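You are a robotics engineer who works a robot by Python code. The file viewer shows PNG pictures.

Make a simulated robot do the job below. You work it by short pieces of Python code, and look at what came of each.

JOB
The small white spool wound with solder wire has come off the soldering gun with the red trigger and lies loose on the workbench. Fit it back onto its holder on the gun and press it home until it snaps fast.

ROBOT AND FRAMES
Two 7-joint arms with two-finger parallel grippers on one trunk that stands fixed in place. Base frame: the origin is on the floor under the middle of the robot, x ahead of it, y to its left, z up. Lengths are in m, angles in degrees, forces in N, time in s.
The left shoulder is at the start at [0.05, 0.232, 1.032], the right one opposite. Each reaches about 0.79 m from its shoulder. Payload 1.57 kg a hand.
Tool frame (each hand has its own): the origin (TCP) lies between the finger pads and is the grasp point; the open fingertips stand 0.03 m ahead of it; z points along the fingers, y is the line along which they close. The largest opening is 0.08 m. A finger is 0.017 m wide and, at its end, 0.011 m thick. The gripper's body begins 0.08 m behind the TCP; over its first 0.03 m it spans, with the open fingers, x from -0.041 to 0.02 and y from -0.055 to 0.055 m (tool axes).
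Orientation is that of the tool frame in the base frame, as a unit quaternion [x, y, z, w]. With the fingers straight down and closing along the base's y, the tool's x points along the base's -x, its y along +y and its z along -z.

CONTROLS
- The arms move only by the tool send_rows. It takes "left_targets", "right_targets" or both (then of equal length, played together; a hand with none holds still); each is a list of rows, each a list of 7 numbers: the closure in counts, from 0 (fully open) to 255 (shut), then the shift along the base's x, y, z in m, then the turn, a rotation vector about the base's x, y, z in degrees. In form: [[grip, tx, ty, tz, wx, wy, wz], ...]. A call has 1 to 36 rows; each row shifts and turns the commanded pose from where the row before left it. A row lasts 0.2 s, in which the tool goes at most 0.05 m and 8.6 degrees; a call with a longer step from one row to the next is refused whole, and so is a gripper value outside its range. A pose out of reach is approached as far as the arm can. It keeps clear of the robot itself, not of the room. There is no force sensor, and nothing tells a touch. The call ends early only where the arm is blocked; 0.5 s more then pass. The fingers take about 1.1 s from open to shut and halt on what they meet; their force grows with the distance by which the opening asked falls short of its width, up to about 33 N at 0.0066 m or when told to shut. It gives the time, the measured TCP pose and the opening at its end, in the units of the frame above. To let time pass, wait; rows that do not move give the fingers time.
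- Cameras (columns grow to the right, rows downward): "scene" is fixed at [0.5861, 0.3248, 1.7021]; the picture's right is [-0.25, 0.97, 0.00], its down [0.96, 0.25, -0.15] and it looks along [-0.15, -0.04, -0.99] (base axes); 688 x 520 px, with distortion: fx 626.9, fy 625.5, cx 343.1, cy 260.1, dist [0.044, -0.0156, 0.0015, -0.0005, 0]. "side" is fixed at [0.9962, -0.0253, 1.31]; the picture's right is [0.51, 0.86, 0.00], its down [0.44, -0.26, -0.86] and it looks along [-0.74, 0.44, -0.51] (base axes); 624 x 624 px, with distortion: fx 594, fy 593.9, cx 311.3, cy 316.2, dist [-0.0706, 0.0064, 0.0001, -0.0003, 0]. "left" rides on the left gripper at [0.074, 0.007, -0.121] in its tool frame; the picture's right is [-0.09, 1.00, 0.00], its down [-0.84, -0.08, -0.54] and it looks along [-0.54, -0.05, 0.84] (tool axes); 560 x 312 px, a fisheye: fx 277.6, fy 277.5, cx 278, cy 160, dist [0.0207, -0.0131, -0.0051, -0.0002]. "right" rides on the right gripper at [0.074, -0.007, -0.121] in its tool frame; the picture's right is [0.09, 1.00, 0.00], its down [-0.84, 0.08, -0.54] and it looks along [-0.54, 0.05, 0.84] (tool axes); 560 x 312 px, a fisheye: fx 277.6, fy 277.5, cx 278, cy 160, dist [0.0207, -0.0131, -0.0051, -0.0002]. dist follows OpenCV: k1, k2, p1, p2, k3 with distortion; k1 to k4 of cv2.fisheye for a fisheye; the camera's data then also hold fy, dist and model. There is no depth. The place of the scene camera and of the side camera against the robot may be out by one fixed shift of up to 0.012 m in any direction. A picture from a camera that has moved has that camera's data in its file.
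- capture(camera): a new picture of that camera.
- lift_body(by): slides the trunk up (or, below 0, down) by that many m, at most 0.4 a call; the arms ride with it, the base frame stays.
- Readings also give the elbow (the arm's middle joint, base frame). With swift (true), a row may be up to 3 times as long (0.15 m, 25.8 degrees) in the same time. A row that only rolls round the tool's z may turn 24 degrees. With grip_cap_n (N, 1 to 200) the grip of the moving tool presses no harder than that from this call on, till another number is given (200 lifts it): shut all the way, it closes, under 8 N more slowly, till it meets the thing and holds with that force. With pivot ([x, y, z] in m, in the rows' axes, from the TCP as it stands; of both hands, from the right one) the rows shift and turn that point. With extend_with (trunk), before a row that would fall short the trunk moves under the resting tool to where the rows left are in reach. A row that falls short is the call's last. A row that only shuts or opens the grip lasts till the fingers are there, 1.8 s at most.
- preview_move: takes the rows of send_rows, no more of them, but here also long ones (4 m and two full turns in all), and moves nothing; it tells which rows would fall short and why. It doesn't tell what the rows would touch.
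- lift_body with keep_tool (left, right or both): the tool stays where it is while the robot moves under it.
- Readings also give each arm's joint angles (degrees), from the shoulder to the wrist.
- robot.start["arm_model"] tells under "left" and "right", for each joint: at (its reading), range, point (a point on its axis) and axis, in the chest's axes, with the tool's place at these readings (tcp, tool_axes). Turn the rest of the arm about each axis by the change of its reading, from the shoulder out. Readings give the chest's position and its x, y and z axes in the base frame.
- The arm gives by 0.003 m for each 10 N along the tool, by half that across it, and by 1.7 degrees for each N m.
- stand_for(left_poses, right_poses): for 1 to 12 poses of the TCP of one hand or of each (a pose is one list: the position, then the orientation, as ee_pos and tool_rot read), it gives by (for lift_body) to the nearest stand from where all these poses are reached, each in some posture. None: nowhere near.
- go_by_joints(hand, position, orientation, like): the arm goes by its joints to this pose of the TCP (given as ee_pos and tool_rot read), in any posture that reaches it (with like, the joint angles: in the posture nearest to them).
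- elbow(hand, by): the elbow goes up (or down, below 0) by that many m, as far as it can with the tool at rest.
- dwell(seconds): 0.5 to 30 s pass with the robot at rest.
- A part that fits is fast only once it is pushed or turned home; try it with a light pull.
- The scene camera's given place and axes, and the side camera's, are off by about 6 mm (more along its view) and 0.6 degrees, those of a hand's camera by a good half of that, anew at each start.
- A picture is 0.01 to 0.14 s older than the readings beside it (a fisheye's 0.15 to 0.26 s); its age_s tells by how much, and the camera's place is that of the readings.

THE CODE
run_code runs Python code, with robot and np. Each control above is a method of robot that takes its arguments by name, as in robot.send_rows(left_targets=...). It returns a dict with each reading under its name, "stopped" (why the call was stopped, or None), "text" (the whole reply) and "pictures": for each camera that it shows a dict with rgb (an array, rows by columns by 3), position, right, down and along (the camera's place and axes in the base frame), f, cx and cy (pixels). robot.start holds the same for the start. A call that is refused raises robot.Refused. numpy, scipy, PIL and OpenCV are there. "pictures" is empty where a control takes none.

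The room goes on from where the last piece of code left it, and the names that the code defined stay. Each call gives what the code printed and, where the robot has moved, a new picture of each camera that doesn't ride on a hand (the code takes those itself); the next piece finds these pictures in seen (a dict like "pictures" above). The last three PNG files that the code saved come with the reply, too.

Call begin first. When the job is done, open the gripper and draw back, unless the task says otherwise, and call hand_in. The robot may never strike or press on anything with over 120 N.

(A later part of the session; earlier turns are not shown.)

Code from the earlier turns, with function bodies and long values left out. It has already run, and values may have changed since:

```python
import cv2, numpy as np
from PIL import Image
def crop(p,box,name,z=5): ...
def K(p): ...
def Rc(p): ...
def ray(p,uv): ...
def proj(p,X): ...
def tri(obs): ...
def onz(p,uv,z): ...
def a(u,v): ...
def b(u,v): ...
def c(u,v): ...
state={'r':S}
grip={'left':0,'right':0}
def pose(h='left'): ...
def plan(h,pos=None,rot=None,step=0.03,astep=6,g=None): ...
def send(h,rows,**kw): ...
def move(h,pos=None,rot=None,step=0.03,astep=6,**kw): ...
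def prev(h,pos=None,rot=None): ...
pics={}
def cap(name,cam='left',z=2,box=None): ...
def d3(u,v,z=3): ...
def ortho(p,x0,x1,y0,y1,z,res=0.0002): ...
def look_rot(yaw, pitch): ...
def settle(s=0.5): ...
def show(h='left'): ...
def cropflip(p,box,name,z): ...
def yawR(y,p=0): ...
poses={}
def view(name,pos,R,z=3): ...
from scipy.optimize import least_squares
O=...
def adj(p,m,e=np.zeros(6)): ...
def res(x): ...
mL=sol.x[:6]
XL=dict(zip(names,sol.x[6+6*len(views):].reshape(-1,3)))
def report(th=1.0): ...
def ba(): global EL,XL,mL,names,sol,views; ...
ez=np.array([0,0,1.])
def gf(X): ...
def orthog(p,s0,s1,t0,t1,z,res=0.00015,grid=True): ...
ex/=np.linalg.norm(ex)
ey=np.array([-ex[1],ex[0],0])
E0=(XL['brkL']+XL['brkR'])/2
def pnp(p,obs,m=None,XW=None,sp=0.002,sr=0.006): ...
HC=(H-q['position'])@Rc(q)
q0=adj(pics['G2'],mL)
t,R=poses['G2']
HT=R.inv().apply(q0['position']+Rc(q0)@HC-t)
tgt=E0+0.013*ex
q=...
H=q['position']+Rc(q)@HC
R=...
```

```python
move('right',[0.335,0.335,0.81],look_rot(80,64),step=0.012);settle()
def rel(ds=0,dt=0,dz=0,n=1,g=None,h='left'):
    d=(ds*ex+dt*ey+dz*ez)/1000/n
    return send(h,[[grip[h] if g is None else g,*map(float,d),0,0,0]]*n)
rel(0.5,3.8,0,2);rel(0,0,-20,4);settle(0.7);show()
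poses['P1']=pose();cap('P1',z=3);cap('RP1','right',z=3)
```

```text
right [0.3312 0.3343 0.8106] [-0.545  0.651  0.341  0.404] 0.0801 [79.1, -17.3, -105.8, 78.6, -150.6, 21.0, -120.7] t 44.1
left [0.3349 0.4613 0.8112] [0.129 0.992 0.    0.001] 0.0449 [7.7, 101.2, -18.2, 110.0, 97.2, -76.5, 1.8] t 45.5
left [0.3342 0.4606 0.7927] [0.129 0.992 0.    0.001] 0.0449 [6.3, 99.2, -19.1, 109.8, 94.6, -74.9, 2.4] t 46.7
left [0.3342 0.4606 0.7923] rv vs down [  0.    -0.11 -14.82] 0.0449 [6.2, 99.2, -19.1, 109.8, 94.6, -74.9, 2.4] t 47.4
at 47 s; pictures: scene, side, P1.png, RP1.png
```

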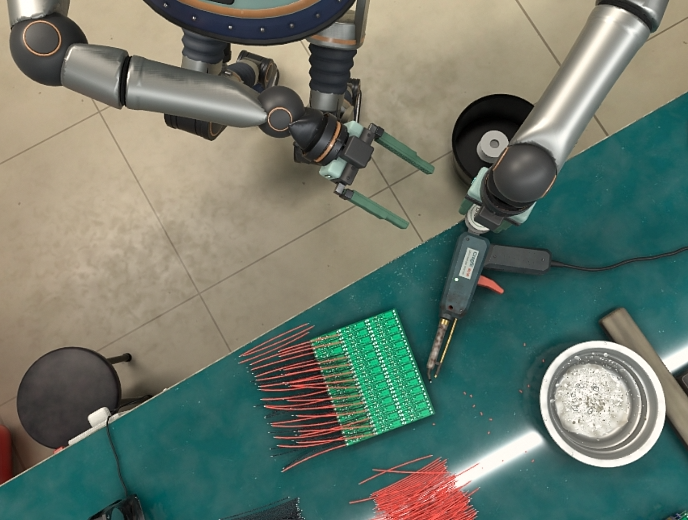

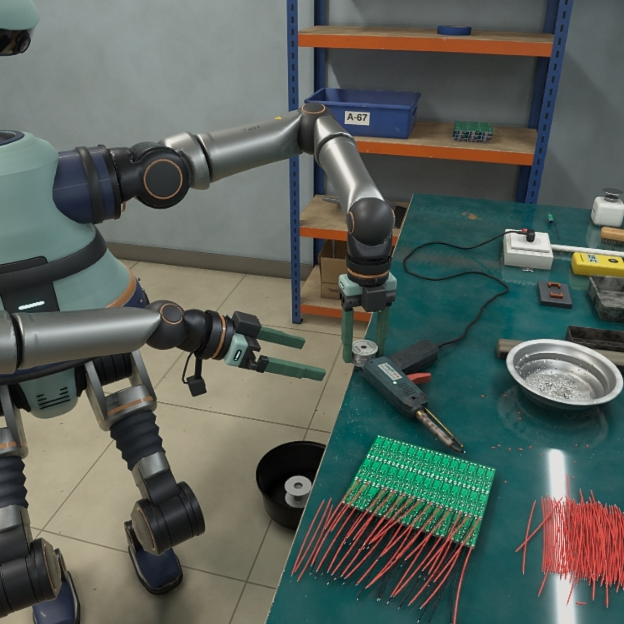

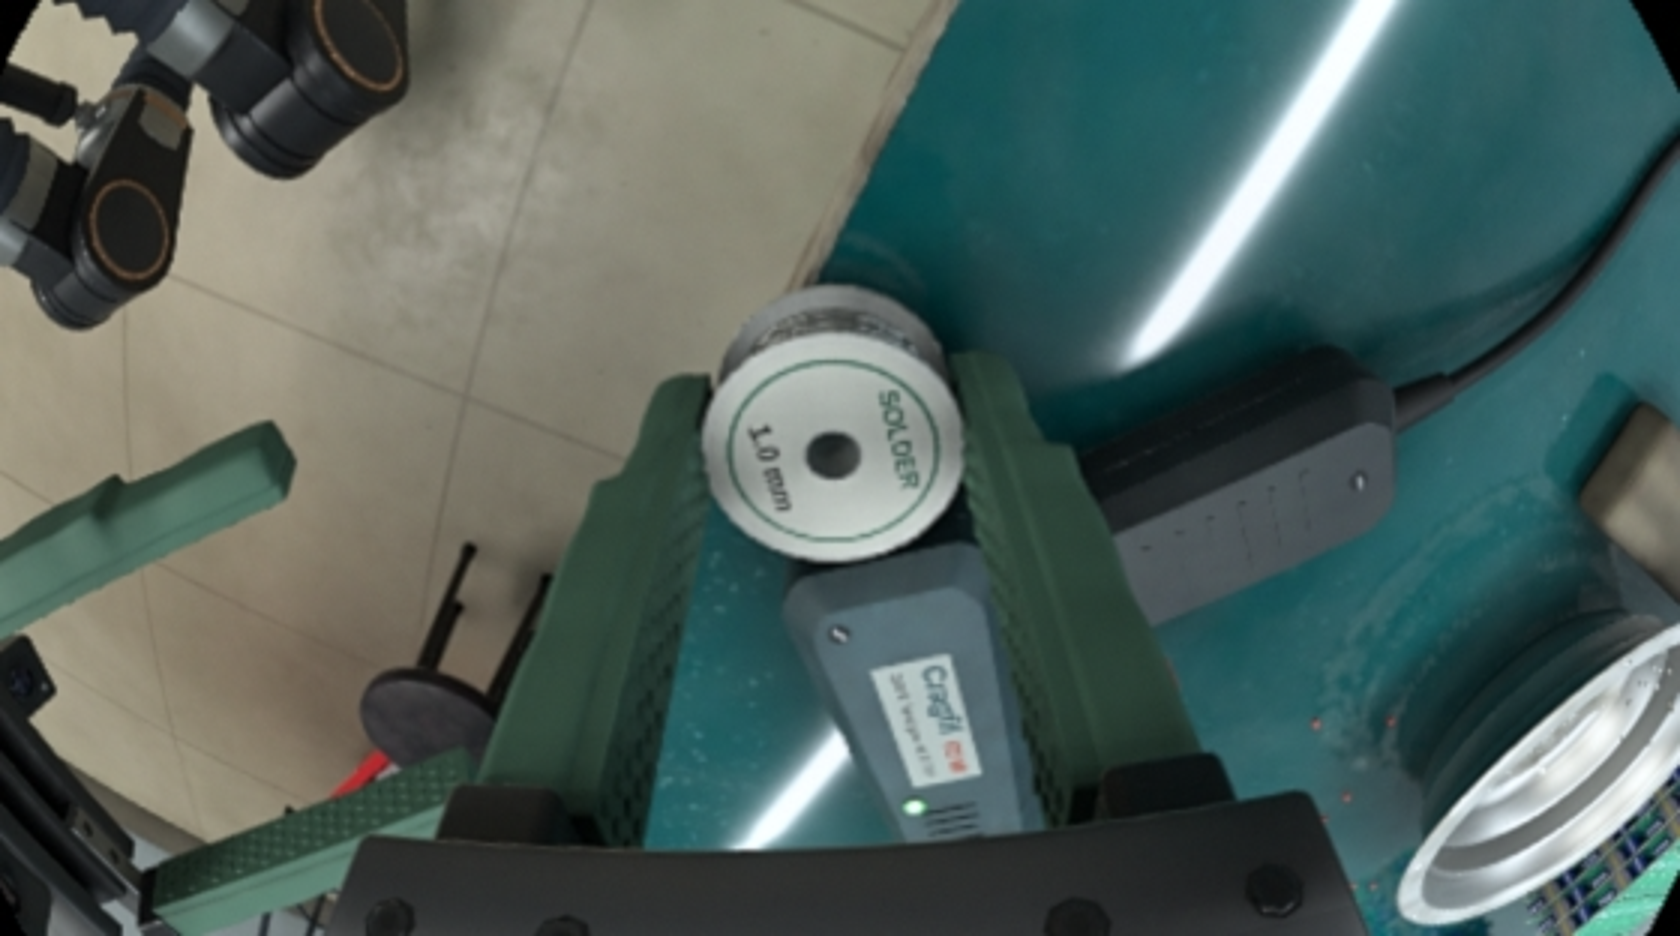

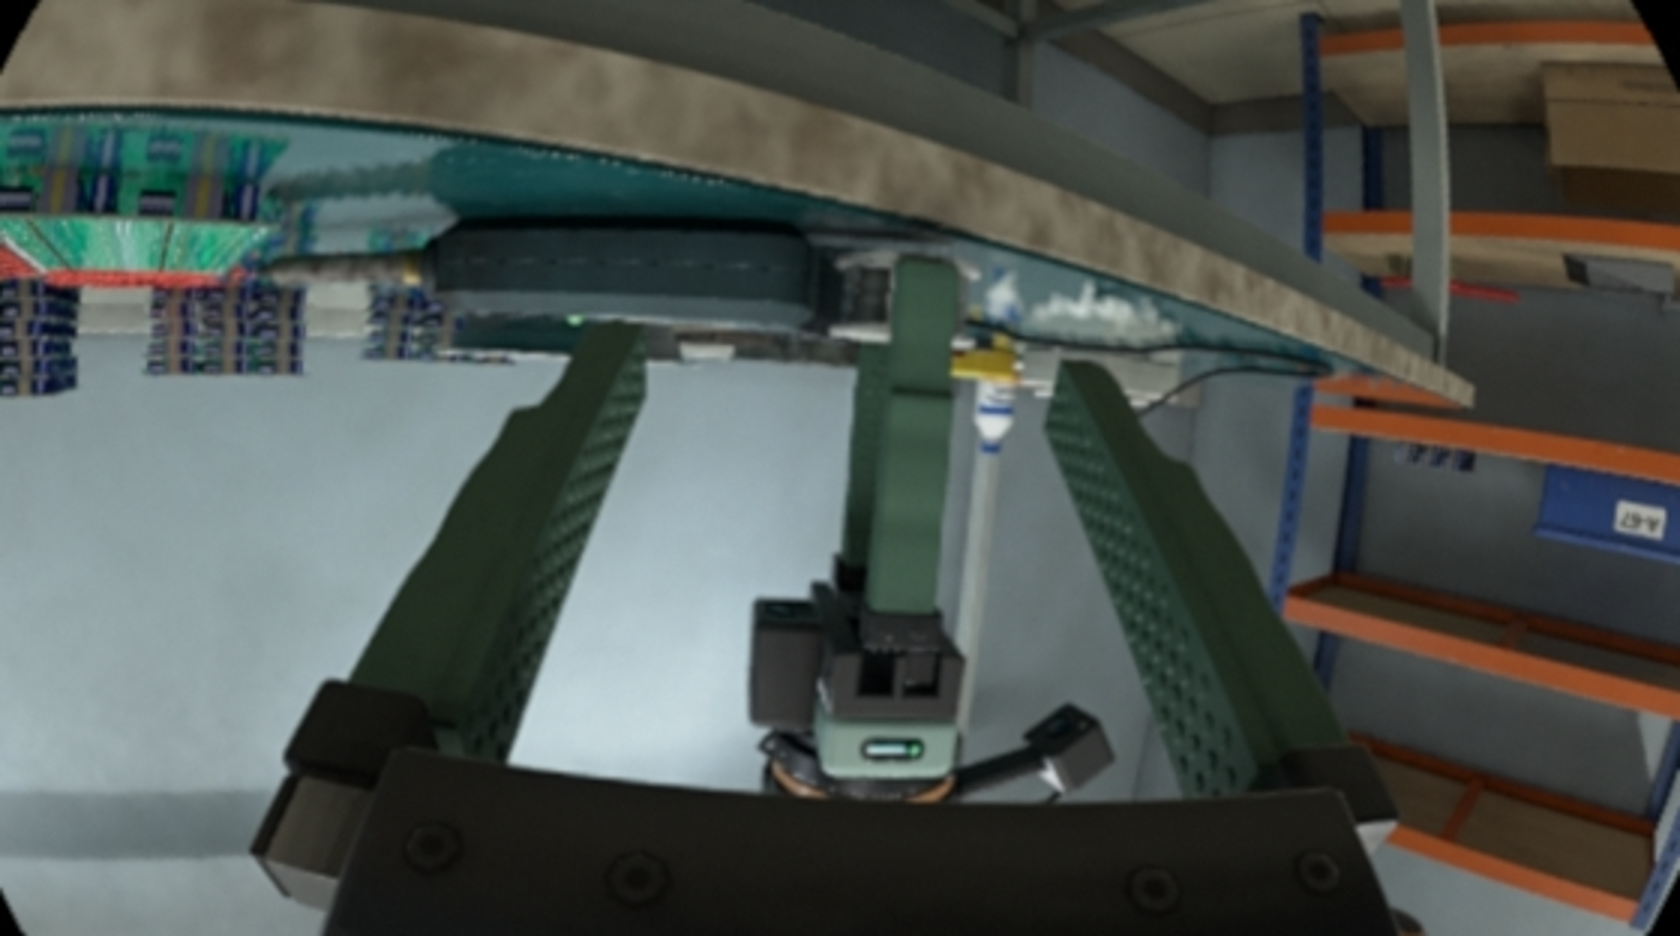

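```python
ob1={'led':d3(914,806),'screw':d3(839,633),'lab1':d3(870,670),'lab2':d3(948,653),'lab3':d3(983,776),'lab4':d3(913,788),'hs2':d3(1358,482),'cr1':d3(1316,724)}
q=pnp(pics['P1'],ob1);H=q['position']+Rc(q)@HC;print(gf(H))
def gray(p): return cv2.cvtColor(p['rgb'],cv2.COLOR_RGB2GRAY)
def track(p0,p1,pts,win=11):
    a=np.array(pts,np.float32).reshape(-1,1,2)
    b_,st,er=cv2.calcOpticalFlowPyrLK(gray(p0),gray(p1),a,None,winSize=(win,win),maxLevel=1)
    return b_.reshape(-1,2).astype(float)
RB=(230,55,350,135)
def meas(name):
    p=cap(name,z=2);k=[n for n in ob1 if n!='cr1']
    uv=track(pics['P1'],p,[ob1[n] for n in k]+[d3(833,456)])
    q=pnp(p,dict(zip(k,uv[:-1])));H=q['position']+Rc(q)@HC
    r=cap('R'+name,'right',z=8,box=RB)
    tr=track(pics['RP1'],r,[d3(574,320),d3(411,270),d3(915,392)])-np.array([d3(574,320),d3(411,270),d3(915,392)])
    print(name,'spool in gun frame',gf(H).round(1),'hole px shift',(uv[-1]-d3(833,456)).round(2),'R px: led,nose,finger',tr.round(2).tolist())
    return gf(H)
crop(pics['RP1'],RB,'a.png',8)
```

```text
pnp [ 0.54  1.01 -0.21] [0.2  0.08 0.01] rms 0.35323648858811474
[ 12.4499   1.4351 781.7758]
at 47 s; pictures: a.png
```

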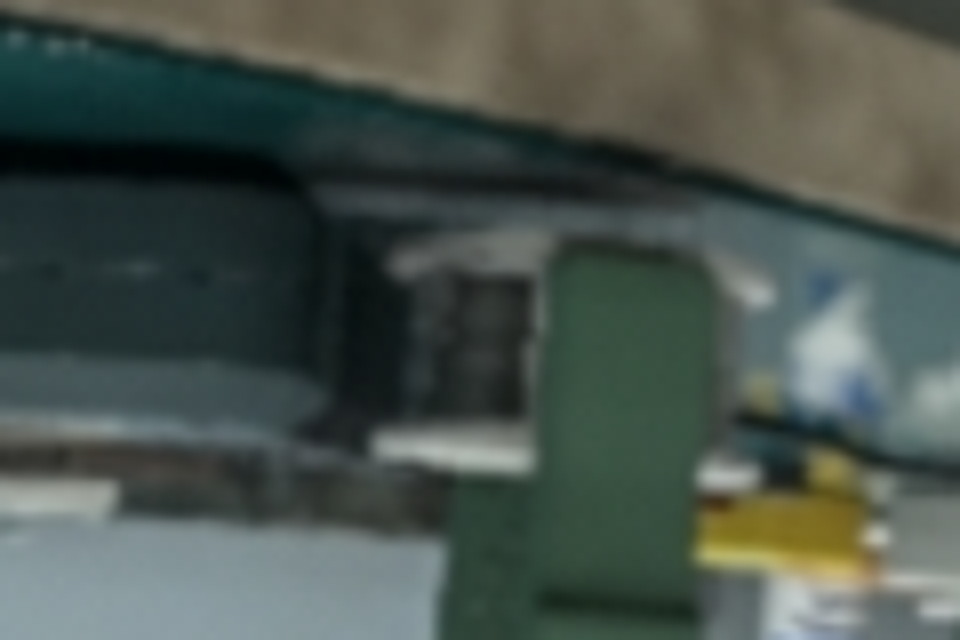

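```python
rel(0,-1.2,-3,2);settle();meas('P2')
rel(0,0,-2,2);settle();meas('P3')
rel(0,0,-2,2);settle();meas('P4')
```

```text
left [0.334  0.4605 0.788 ] [0.129 0.992 0.    0.001] 0.0449 [6.0, 98.6, -18.9, 109.9, 94.0, -75.0, 2.7] t 47.9
pnp [-0.3   1.51 -0.1 ] [ 0.46  0.04 -0.22] rms 0.4221704974030039
P2 spool in gun frame [ 13.    0.3 779.7] hole px shift [-0.9  -0.76] R px: led,nose,finger [[0.23, 0.1], [0.09, -0.01], [-0.46, -3.15]]
left [0.3333 0.4599 0.7862] [0.129 0.992 0.001 0.   ] 0.0449 [5.9, 98.8, -19.4, 110.0, 93.9, -74.4, 2.7] t 49.2
pnp [-1.09  4.08 -6.87] [1.72 0.09 0.01] rms 0.4332433662206015
P3 spool in gun frame [  7.8   1.  782.5] hole px shift [-0.27 -0.19] R px: led,nose,finger [[0.26, 0.07], [0.05, 0.05], [6.94, -4.84]]
left [0.3335 0.4591 0.7866] [0.129 0.992 0.    0.003] 0.0449 [5.8, 98.5, -19.3, 109.9, 93.6, -74.3, 2.8] t 50.2
pnp [-0.09  1.66  0.19] [ 0.48 -0.03 -0.31] rms 0.35415752602148415
P4 spool in gun frame [ 13.2   0.4 776.2] hole px shift [-0.6  -0.65] R px: led,nose,finger [[0.37, 0.06], [0.14, 0.18], [-1.37, -7.14]]
at 51 s; pictures: scene, side, RP3.png, P4.png, RP4.png
```

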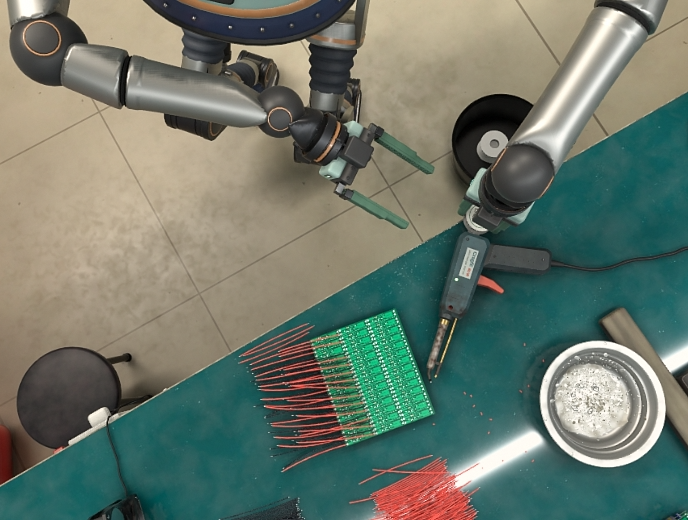

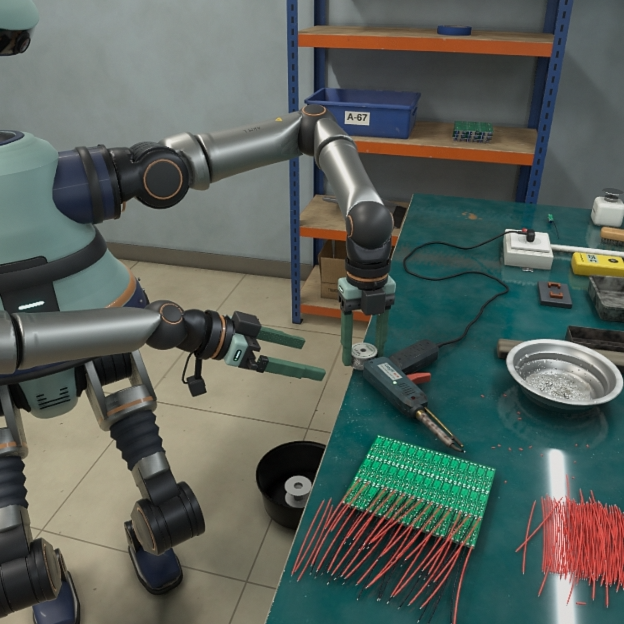

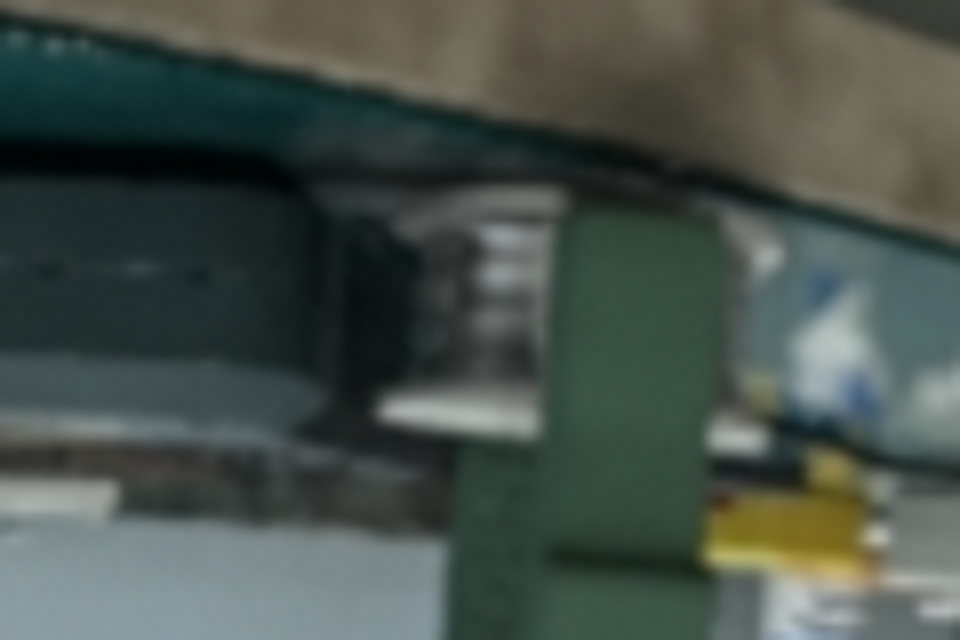

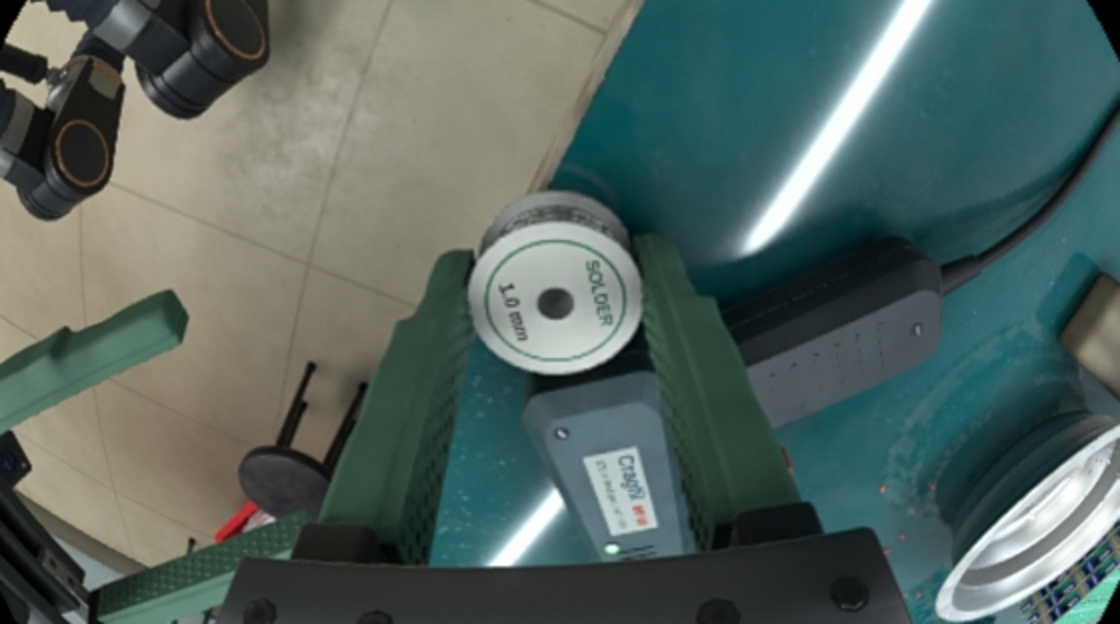

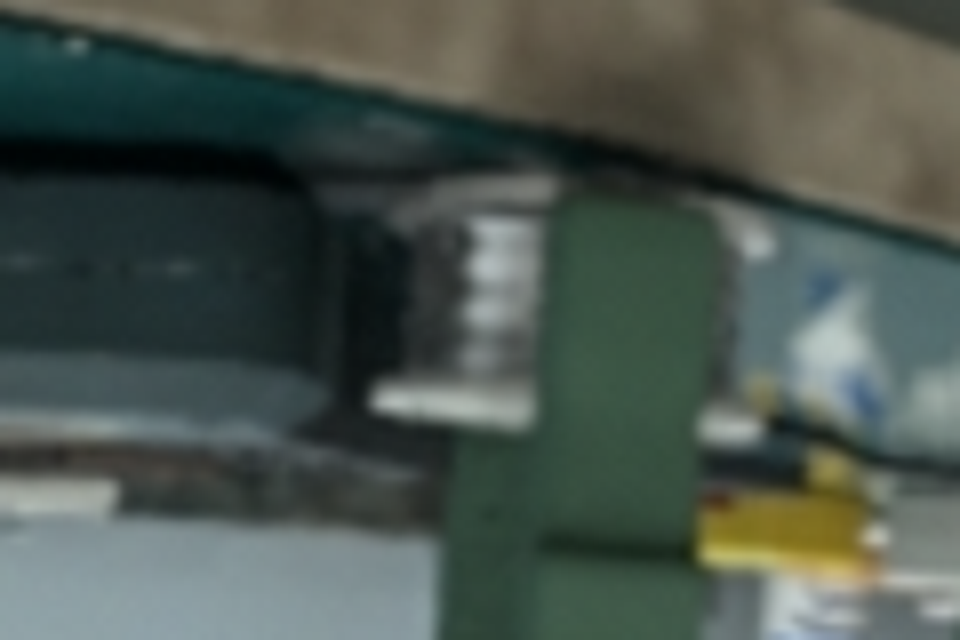

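```python
rel(0,0,-2,2);settle();meas('P5')
rel(0,0,-2,2);settle();meas('P6')
rel(0,0,-2,2);settle(1.0);meas('P7');show()
crop(pics['RP7'],(70,40,350,140),'a.png',5)
```

```text
left [0.3334 0.4586 0.7864] [0.128 0.992 0.001 0.004] 0.0449 [5.8, 98.6, -19.6, 110.1, 93.5, -73.9, 2.9] t 51.4
pnp [0.47 3.1  0.11] [ 0.78 -0.28 -0.25] rms 2.406105718118129
P5 spool in gun frame [ 13.8   0.2 776.1] hole px shift [-1.21 -1.46] R px: led,nose,finger [[0.37, 0.16], [0.21, 0.91], [2.13, -7.51]]
left [0.3335 0.4589 0.7861] [0.128 0.992 0.001 0.005] 0.0449 [5.9, 98.6, -19.6, 110.1, 93.5, -73.8, 2.9] t 52.6
pnp [12.34 -4.96 30.42] [-5.41 -5.   -3.76] rms 1.5930378923605264
P6 spool in gun frame [ 36.   -6.3 755.7] hole px shift [-1.27 -1.51] R px: led,nose,finger [[0.39, 0.01], [0.24, 0.73], [6.42, -7.36]]
left [0.3336 0.4588 0.786 ] [0.128 0.992 0.001 0.005] 0.0449 [5.8, 98.4, -19.5, 110.0, 93.3, -73.9, 2.9] t 53.7
pnp [-0.11  3.01 -0.05] [ 0.81 -0.15 -0.28] rms 0.3800535563002718
P7 spool in gun frame [ 13.8  -0.2 776.1] hole px shift [-0.99 -1.12] R px: led,nose,finger [[0.31, -0.25], [0.03, 0.53], [6.09, -7.64]]
left [0.3338 0.4588 0.786 ] rv vs down [  0.11  -0.57 -14.7 ] 0.0449 [5.7, 98.4, -19.4, 110.0, 93.3, -74.0, 2.9] t 54.7
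at 55 s; pictures: scene, side, P7.png, RP7.png, a.png
```

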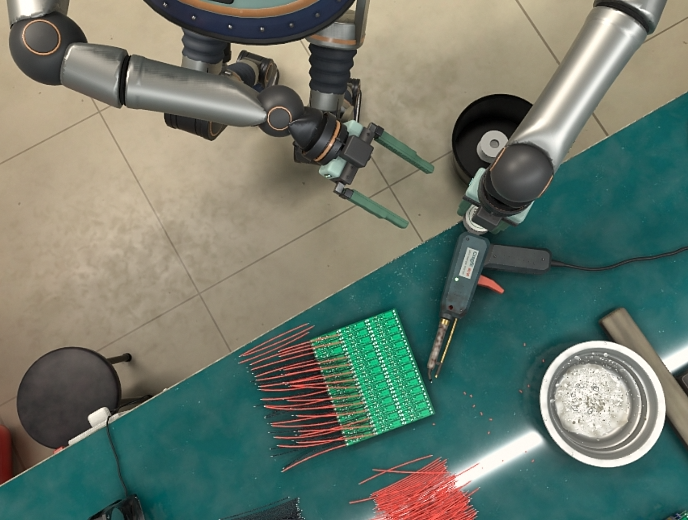

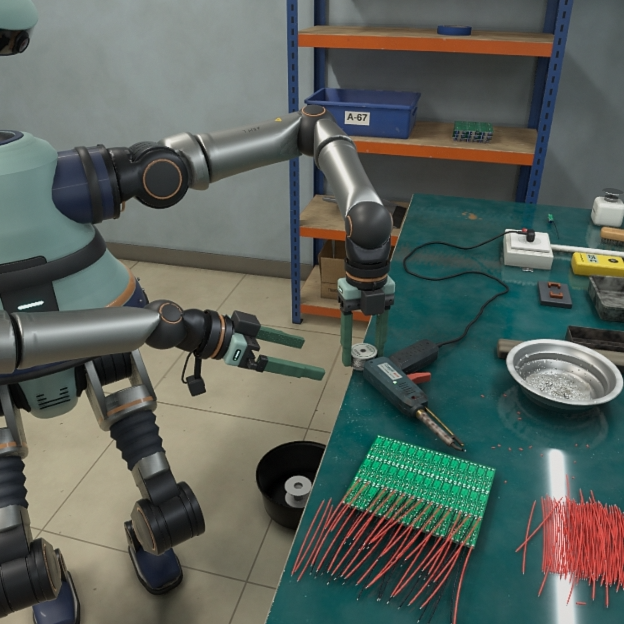

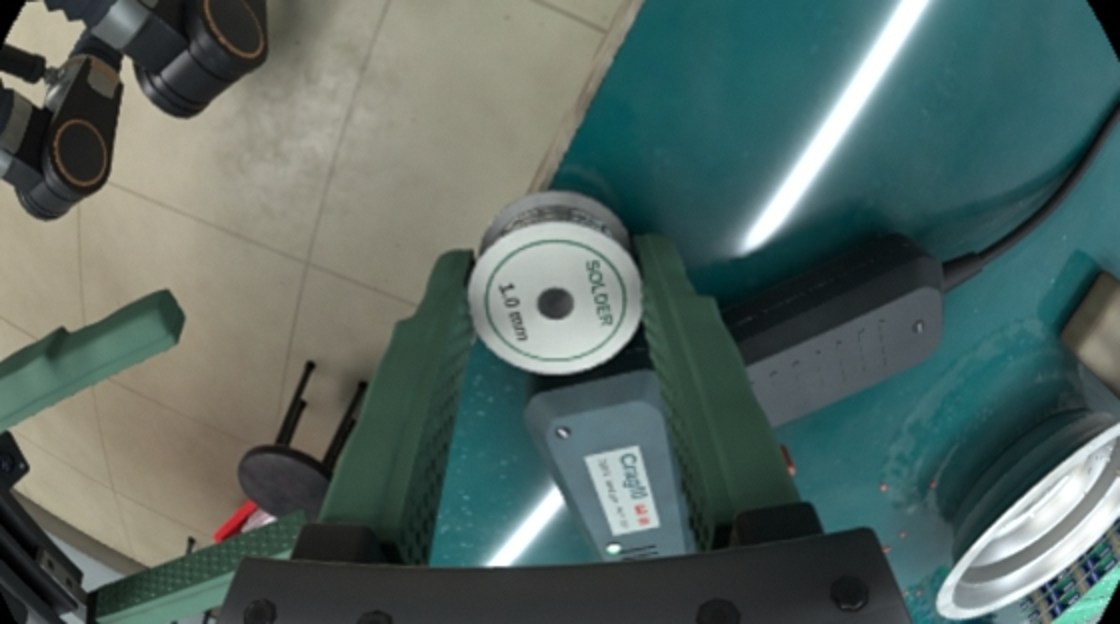

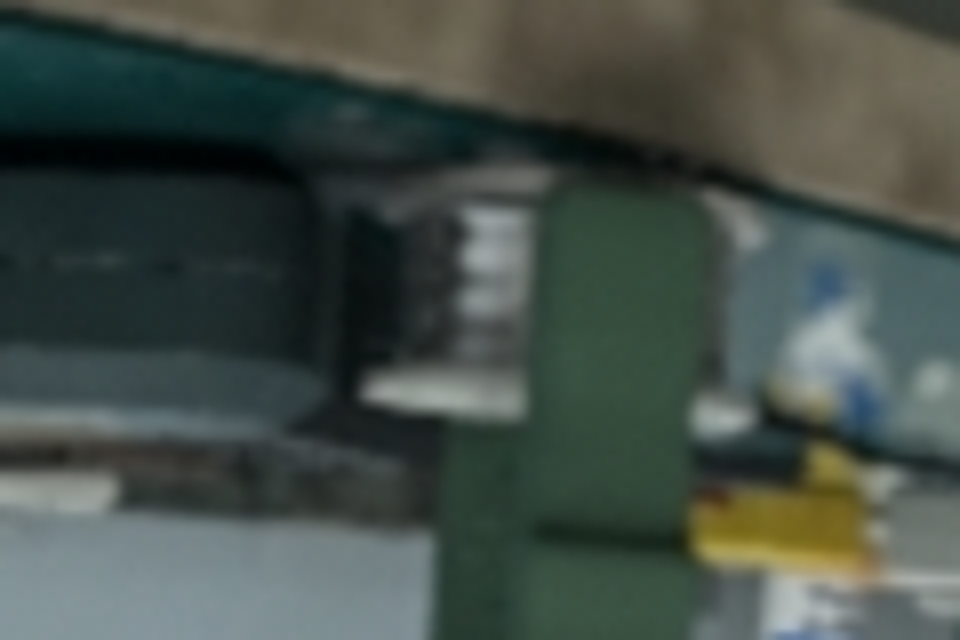

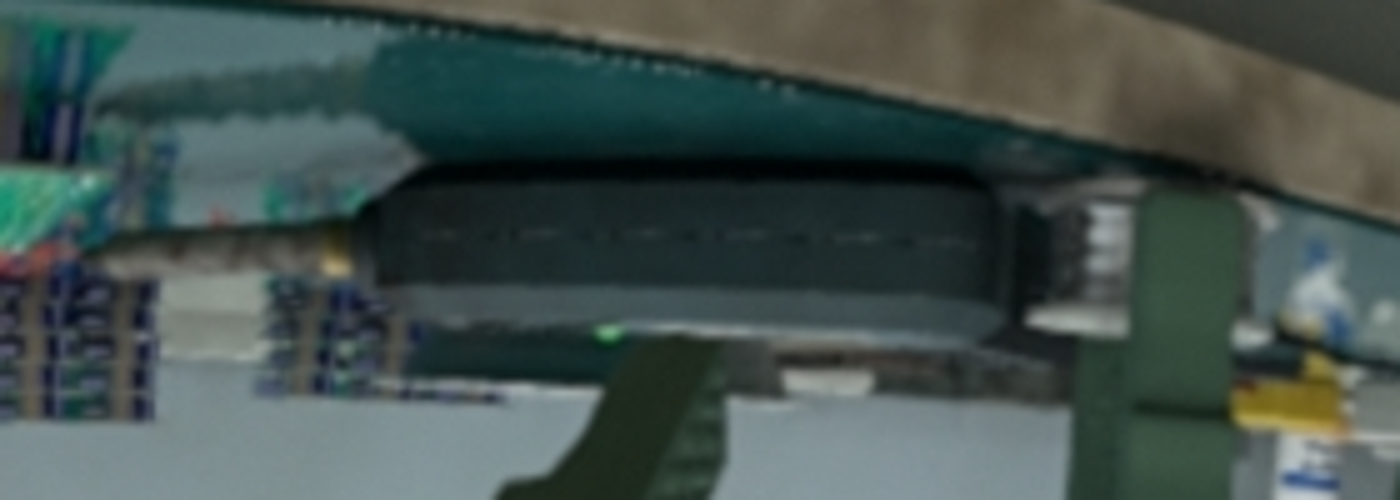

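```python
rel(0,0,6,3);settle();meas('P8')
rel(0,0,4,4);settle();meas('P9');show()
Image.fromarray(np.vstack([np.array(Image.fromarray(pics[n]['rgb']).crop((130,55,350,135)).resize((1320,480),Image.BICUBIC)) for n in ('RP8','RP9')])).save('a.png')
```

```text
left [0.3337 0.4611 0.7854] [ 0.129  0.992 -0.001  0.001] 0.0449 [5.9, 98.6, -19.4, 109.9, 93.8, -74.5, 2.7] t 55.6
pnp [-0.52  1.01  0.15] [ 0.32 -0.16 -0.3 ] rms 0.39576622441215026
P8 spool in gun frame [ 12.4   0.5 776.4] hole px shift [-0.71 -0.59] R px: led,nose,finger [[0.1, -0.7], [0.11, -0.5], [-341.99, -41.18]]
left [0.3329 0.4602 0.7892] [ 0.129  0.992 -0.001  0.001] 0.0449 [6.1, 98.8, -19.1, 110.1, 94.0, -74.8, 2.8] t 57.2
pnp [-0.56  0.52 -0.5 ] [ 0.36 -0.05 -0.22] rms 0.4170870444112183
P9 spool in gun frame [ 12.6  -0.3 779.4] hole px shift [-0.81 -0.71] R px: led,nose,finger [[0.19, -0.03], [0.07, -0.13], [-115.37, -15.83]]
left [0.3329 0.4603 0.7891] rv vs down [ -0.11  -0.11 -14.82] 0.0449 [6.1, 98.8, -19.2, 110.1, 94.0, -74.8, 2.8] t 57.7
at 58 s; pictures: scene, side, P9.png, RP9.png, a.png
```

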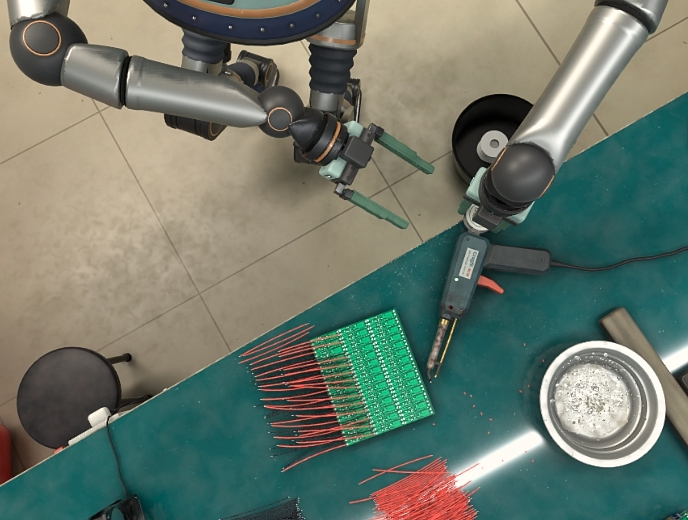

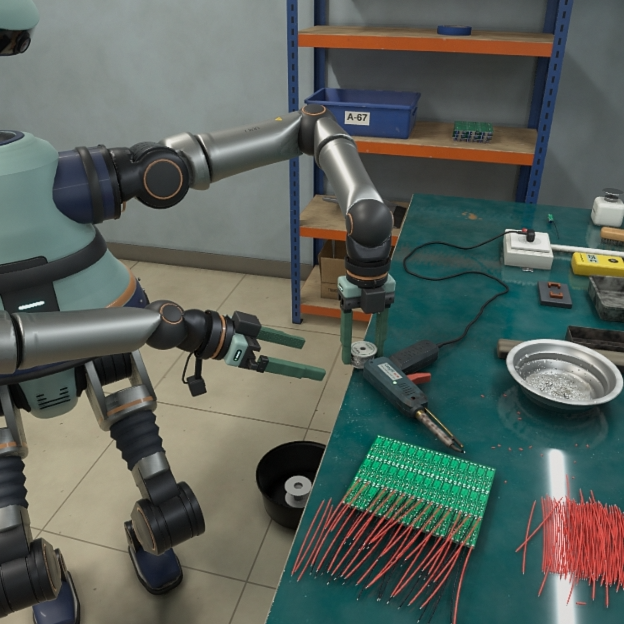

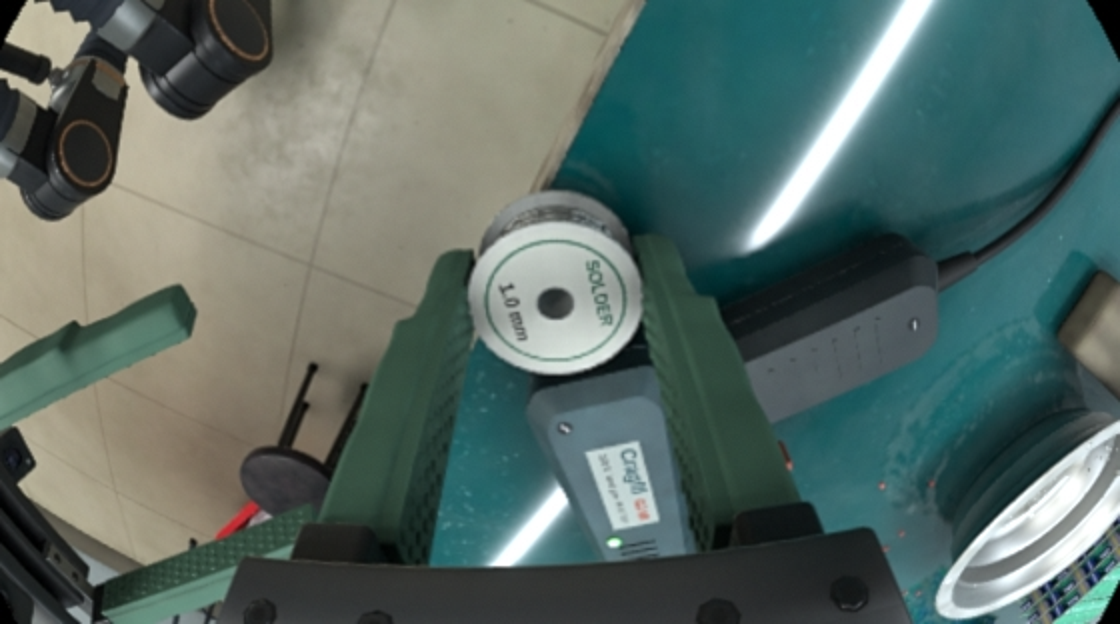

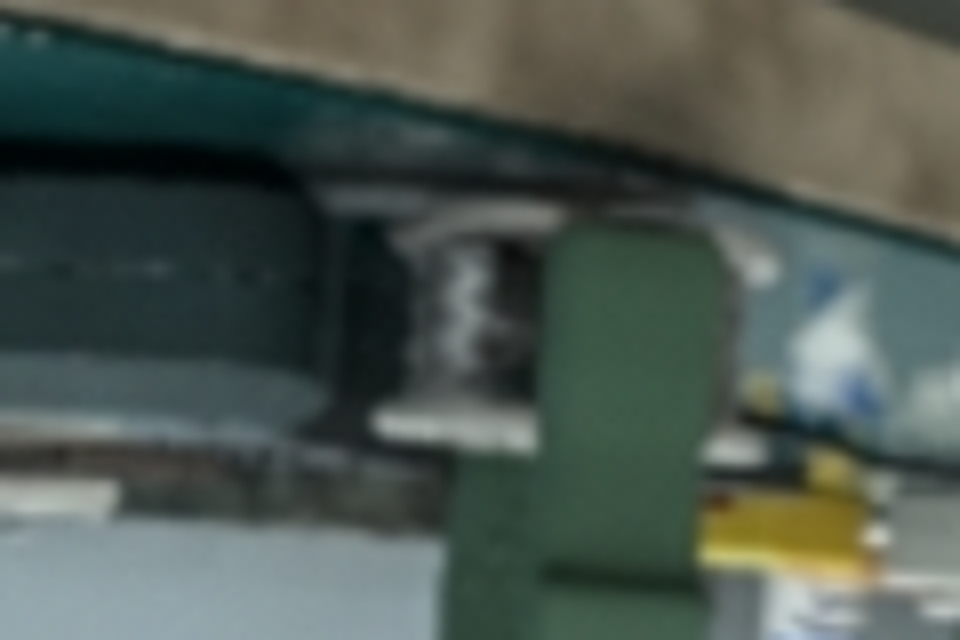

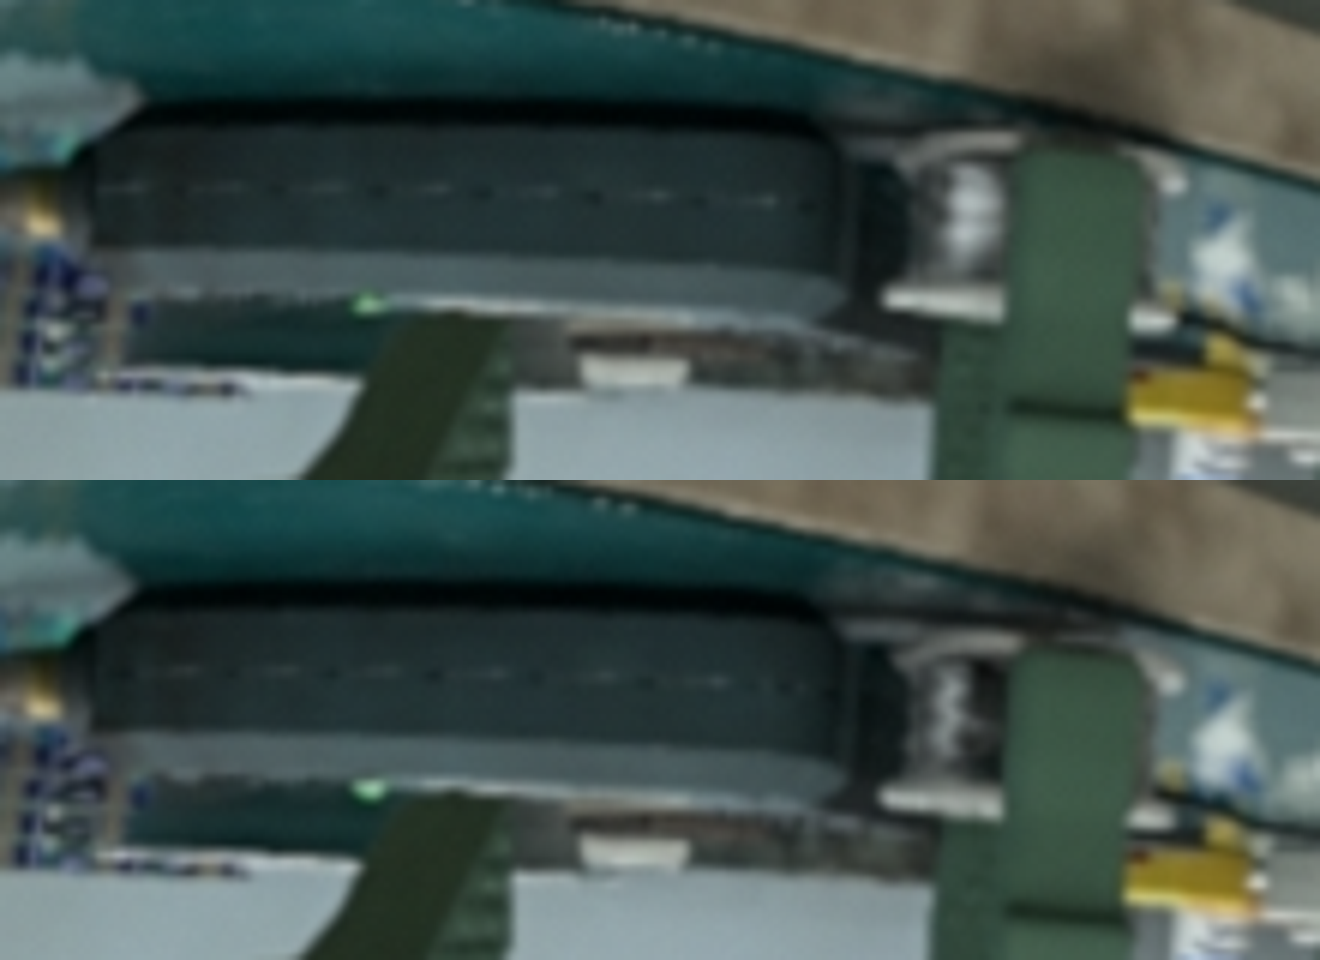

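```python
def tm(p0,p1,uv,hw=8,sr=12):
    g0=gray(p0).astype(np.float32);g1=gray(p1).astype(np.float32)
    T=cv2.getRectSubPix(g0,(2*hw+1,2*hw+1),tuple(map(float,uv)));W=cv2.getRectSubPix(g1,(2*(hw+sr)+1,)*2,tuple(map(float,uv)))
    M=cv2.matchTemplate(W,T,cv2.TM_CCOEFF_NORMED);j,i=np.unravel_index(M.argmax(),M.shape)
    f=lambda a,b,c:0.5*(a-c)/(a-2*b+c)
    di=f(*M[j,i-1:i+2]) if 0<i<2*sr else 0;dj=f(*M[j-1:j+2,i]) if 0<j<2*sr else 0
    return np.array([uv[0]+i-sr+di,uv[1]+j-sr+dj]),M.max()
def quiet(f,*a,**k):
    import io,contextlib
    with contextlib.redirect_stdout(io.StringIO()): return f(*a,**k)
def locate(p):
    o={}
    for n in ('screw','lab1','lab2','lab3','lab4','hs2'):
        uv,s=tm(pics['P1'],p,ob1[n],7,12)
        if s>0.7:o[n]=uv
    q=quiet(pnp,p,o,sr=0.003,sp=0.004);return gf(q['position']+Rc(q)@HC),o
def grab(name,cam='left'):
    pics[name]=robot.capture(camera=cam)['pictures'][cam];return pics[name]
for n in ('P1','P2','P3','P4','P5','P6','P7','P8','P9'): print(n,locate(pics[n])[0].round(1))
cmd=np.array([12.7,0.,3.5])  # s,t, height over contact (mm), as commanded
def goto(s=None,t=None,z=None,n=2):
    global cmd
    new=np.array([cmd[0] if s is None else s,cmd[1] if t is None else t,cmd[2] if z is None else z],float)
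    d=new-cmd;r=quiet(rel,*d,n);cmd=new
    if r['stopped']: print('stopped',r['stopped'])
def trial(s,t,push=7,tag='T'):
    goto(s,t,None,2);goto(z=0,n=2);goto(z=-push,n=4);settle(0.8)
    A_,_=locate(grab(tag+'a'));grab(tag+'Ra','right');za=pose()[0][2]
    goto(z=0,n=3);goto(z=4.5,n=3);settle(0.5)
    B_,_=locate(grab(tag+'b'));grab(tag+'Rb','right')
    g=tm(pics['RP9'],pics[tag+'Rb'],(262,104),7,8)[0]-(262,104)
    lab=tm(pics[tag+'a'],pics[tag+'b'],(308,243),14,10)[0]-(308,243)
    print(tag,(s,t),'pressed',A_.round(1),'z',za,'lifted',B_.round(1),'label shift',lab.round(1),'gun rear px',g.round(1),'w',state['r']['left_gripper_width'])
    return abs(lab[1])<2 or g[1]>1.5
def strip(names,box=(230,55,350,135),z=5,name='a.png'):
    ims=[np.array(Image.fromarray(pics[n]['rgb']).crop(box).resize(((box[2]-box[0])*z,(box[3]-box[1])*z),Image.BICUBIC)) for n in names]
    if len(ims)%2: ims.append(ims[-1]*0)
    Image.fromarray(np.vstack([np.hstack(ims[i:i+2]) for i in range(0,len(ims),2)])).save(name)
done=[]
for i,s in enumerate([16,9.5]):
    ok=trial(s,0,tag=f'T{i}');done+=[f'T{i}Ra',f'T{i}Rb']
    if ok:break
strip(done)
```

```text
P1 [ 12.4   1.4 781.9]
P2 [ 12.8   0.5 779.4]
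P3 [ 12.1   0.2 776.9]
P4 [ 13.2   0.5 775.8]
P5 [ 13.4   0.  775.8]
P6 [ 13.5  -0.1 775.8]
P7 [ 13.8  -0.2 775.6]
P8 [ 12.5   0.6 776. ]
P9 [ 12.4  -0.3 779.1]
T0 (16, 0) pressed [ 17.5  -0.4 776. ] z 0.7864 lifted [ 17.1  -0.2 776.8] label shift [-0.2  0.1] gun rear px [1.9 1.6] w 0.0449
at 63 s; pictures: scene, side, a.png
```

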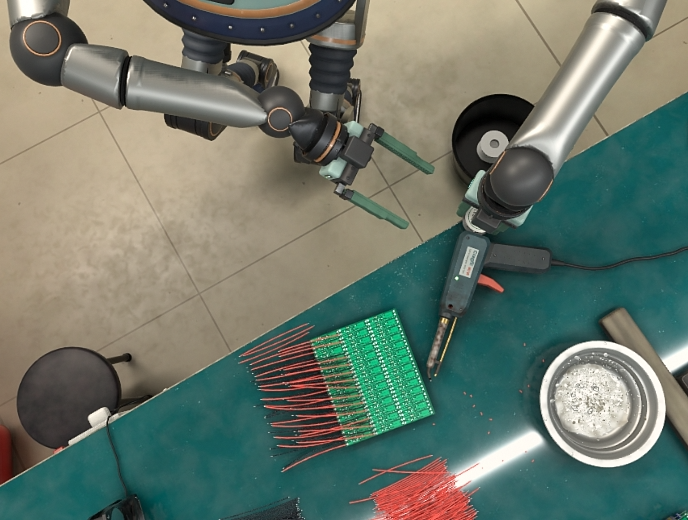

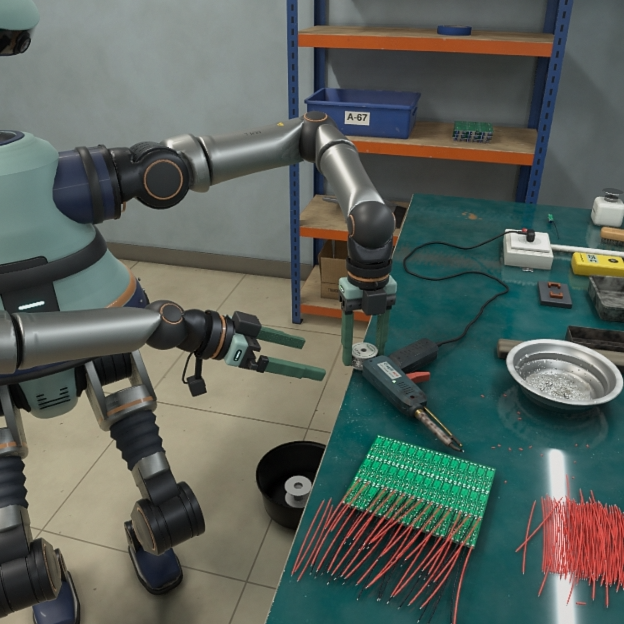

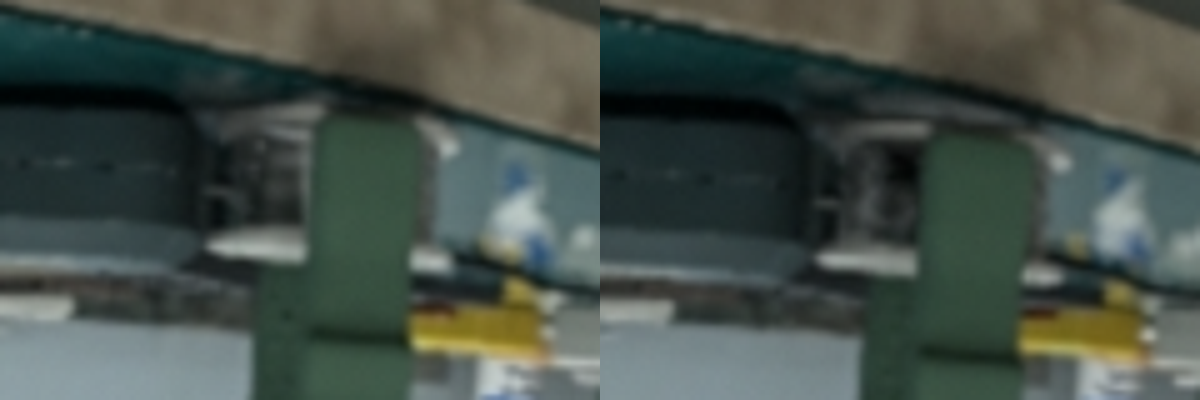

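```python
goto(z=8.5,n=4);settle(1.0)
print(locate(grab('V1'))[0].round(1));grab('RV1','right')
print('label shift',tm(pics['T0a'],pics['V1'],(308,243),14,10)[0]-(308,243),'gun rear px',tm(pics['RP9'],pics['RV1'],(262,104),7,10)[0]-(262,104))
strip(['RP9','T0Ra','T0Rb','RV1'],z=6)
strip(['P9','T0a','T0b','V1'],box=(200,80,400,290),z=3,name='b.png')
show()
```

```text
[ 17.1  -0.2 776.8]
label shift [-0.1967  0.1079] gun rear px [0.2988 5.4261]
left [0.3377 0.4585 0.7919] rv vs down [ -0.23   0.23 -14.82] 0.0449 [5.5, 96.3, -16.1, 109.0, 92.9, -78.2, 2.7] t 65.1
at 65 s; pictures: scene, side, a.png, b.png
```

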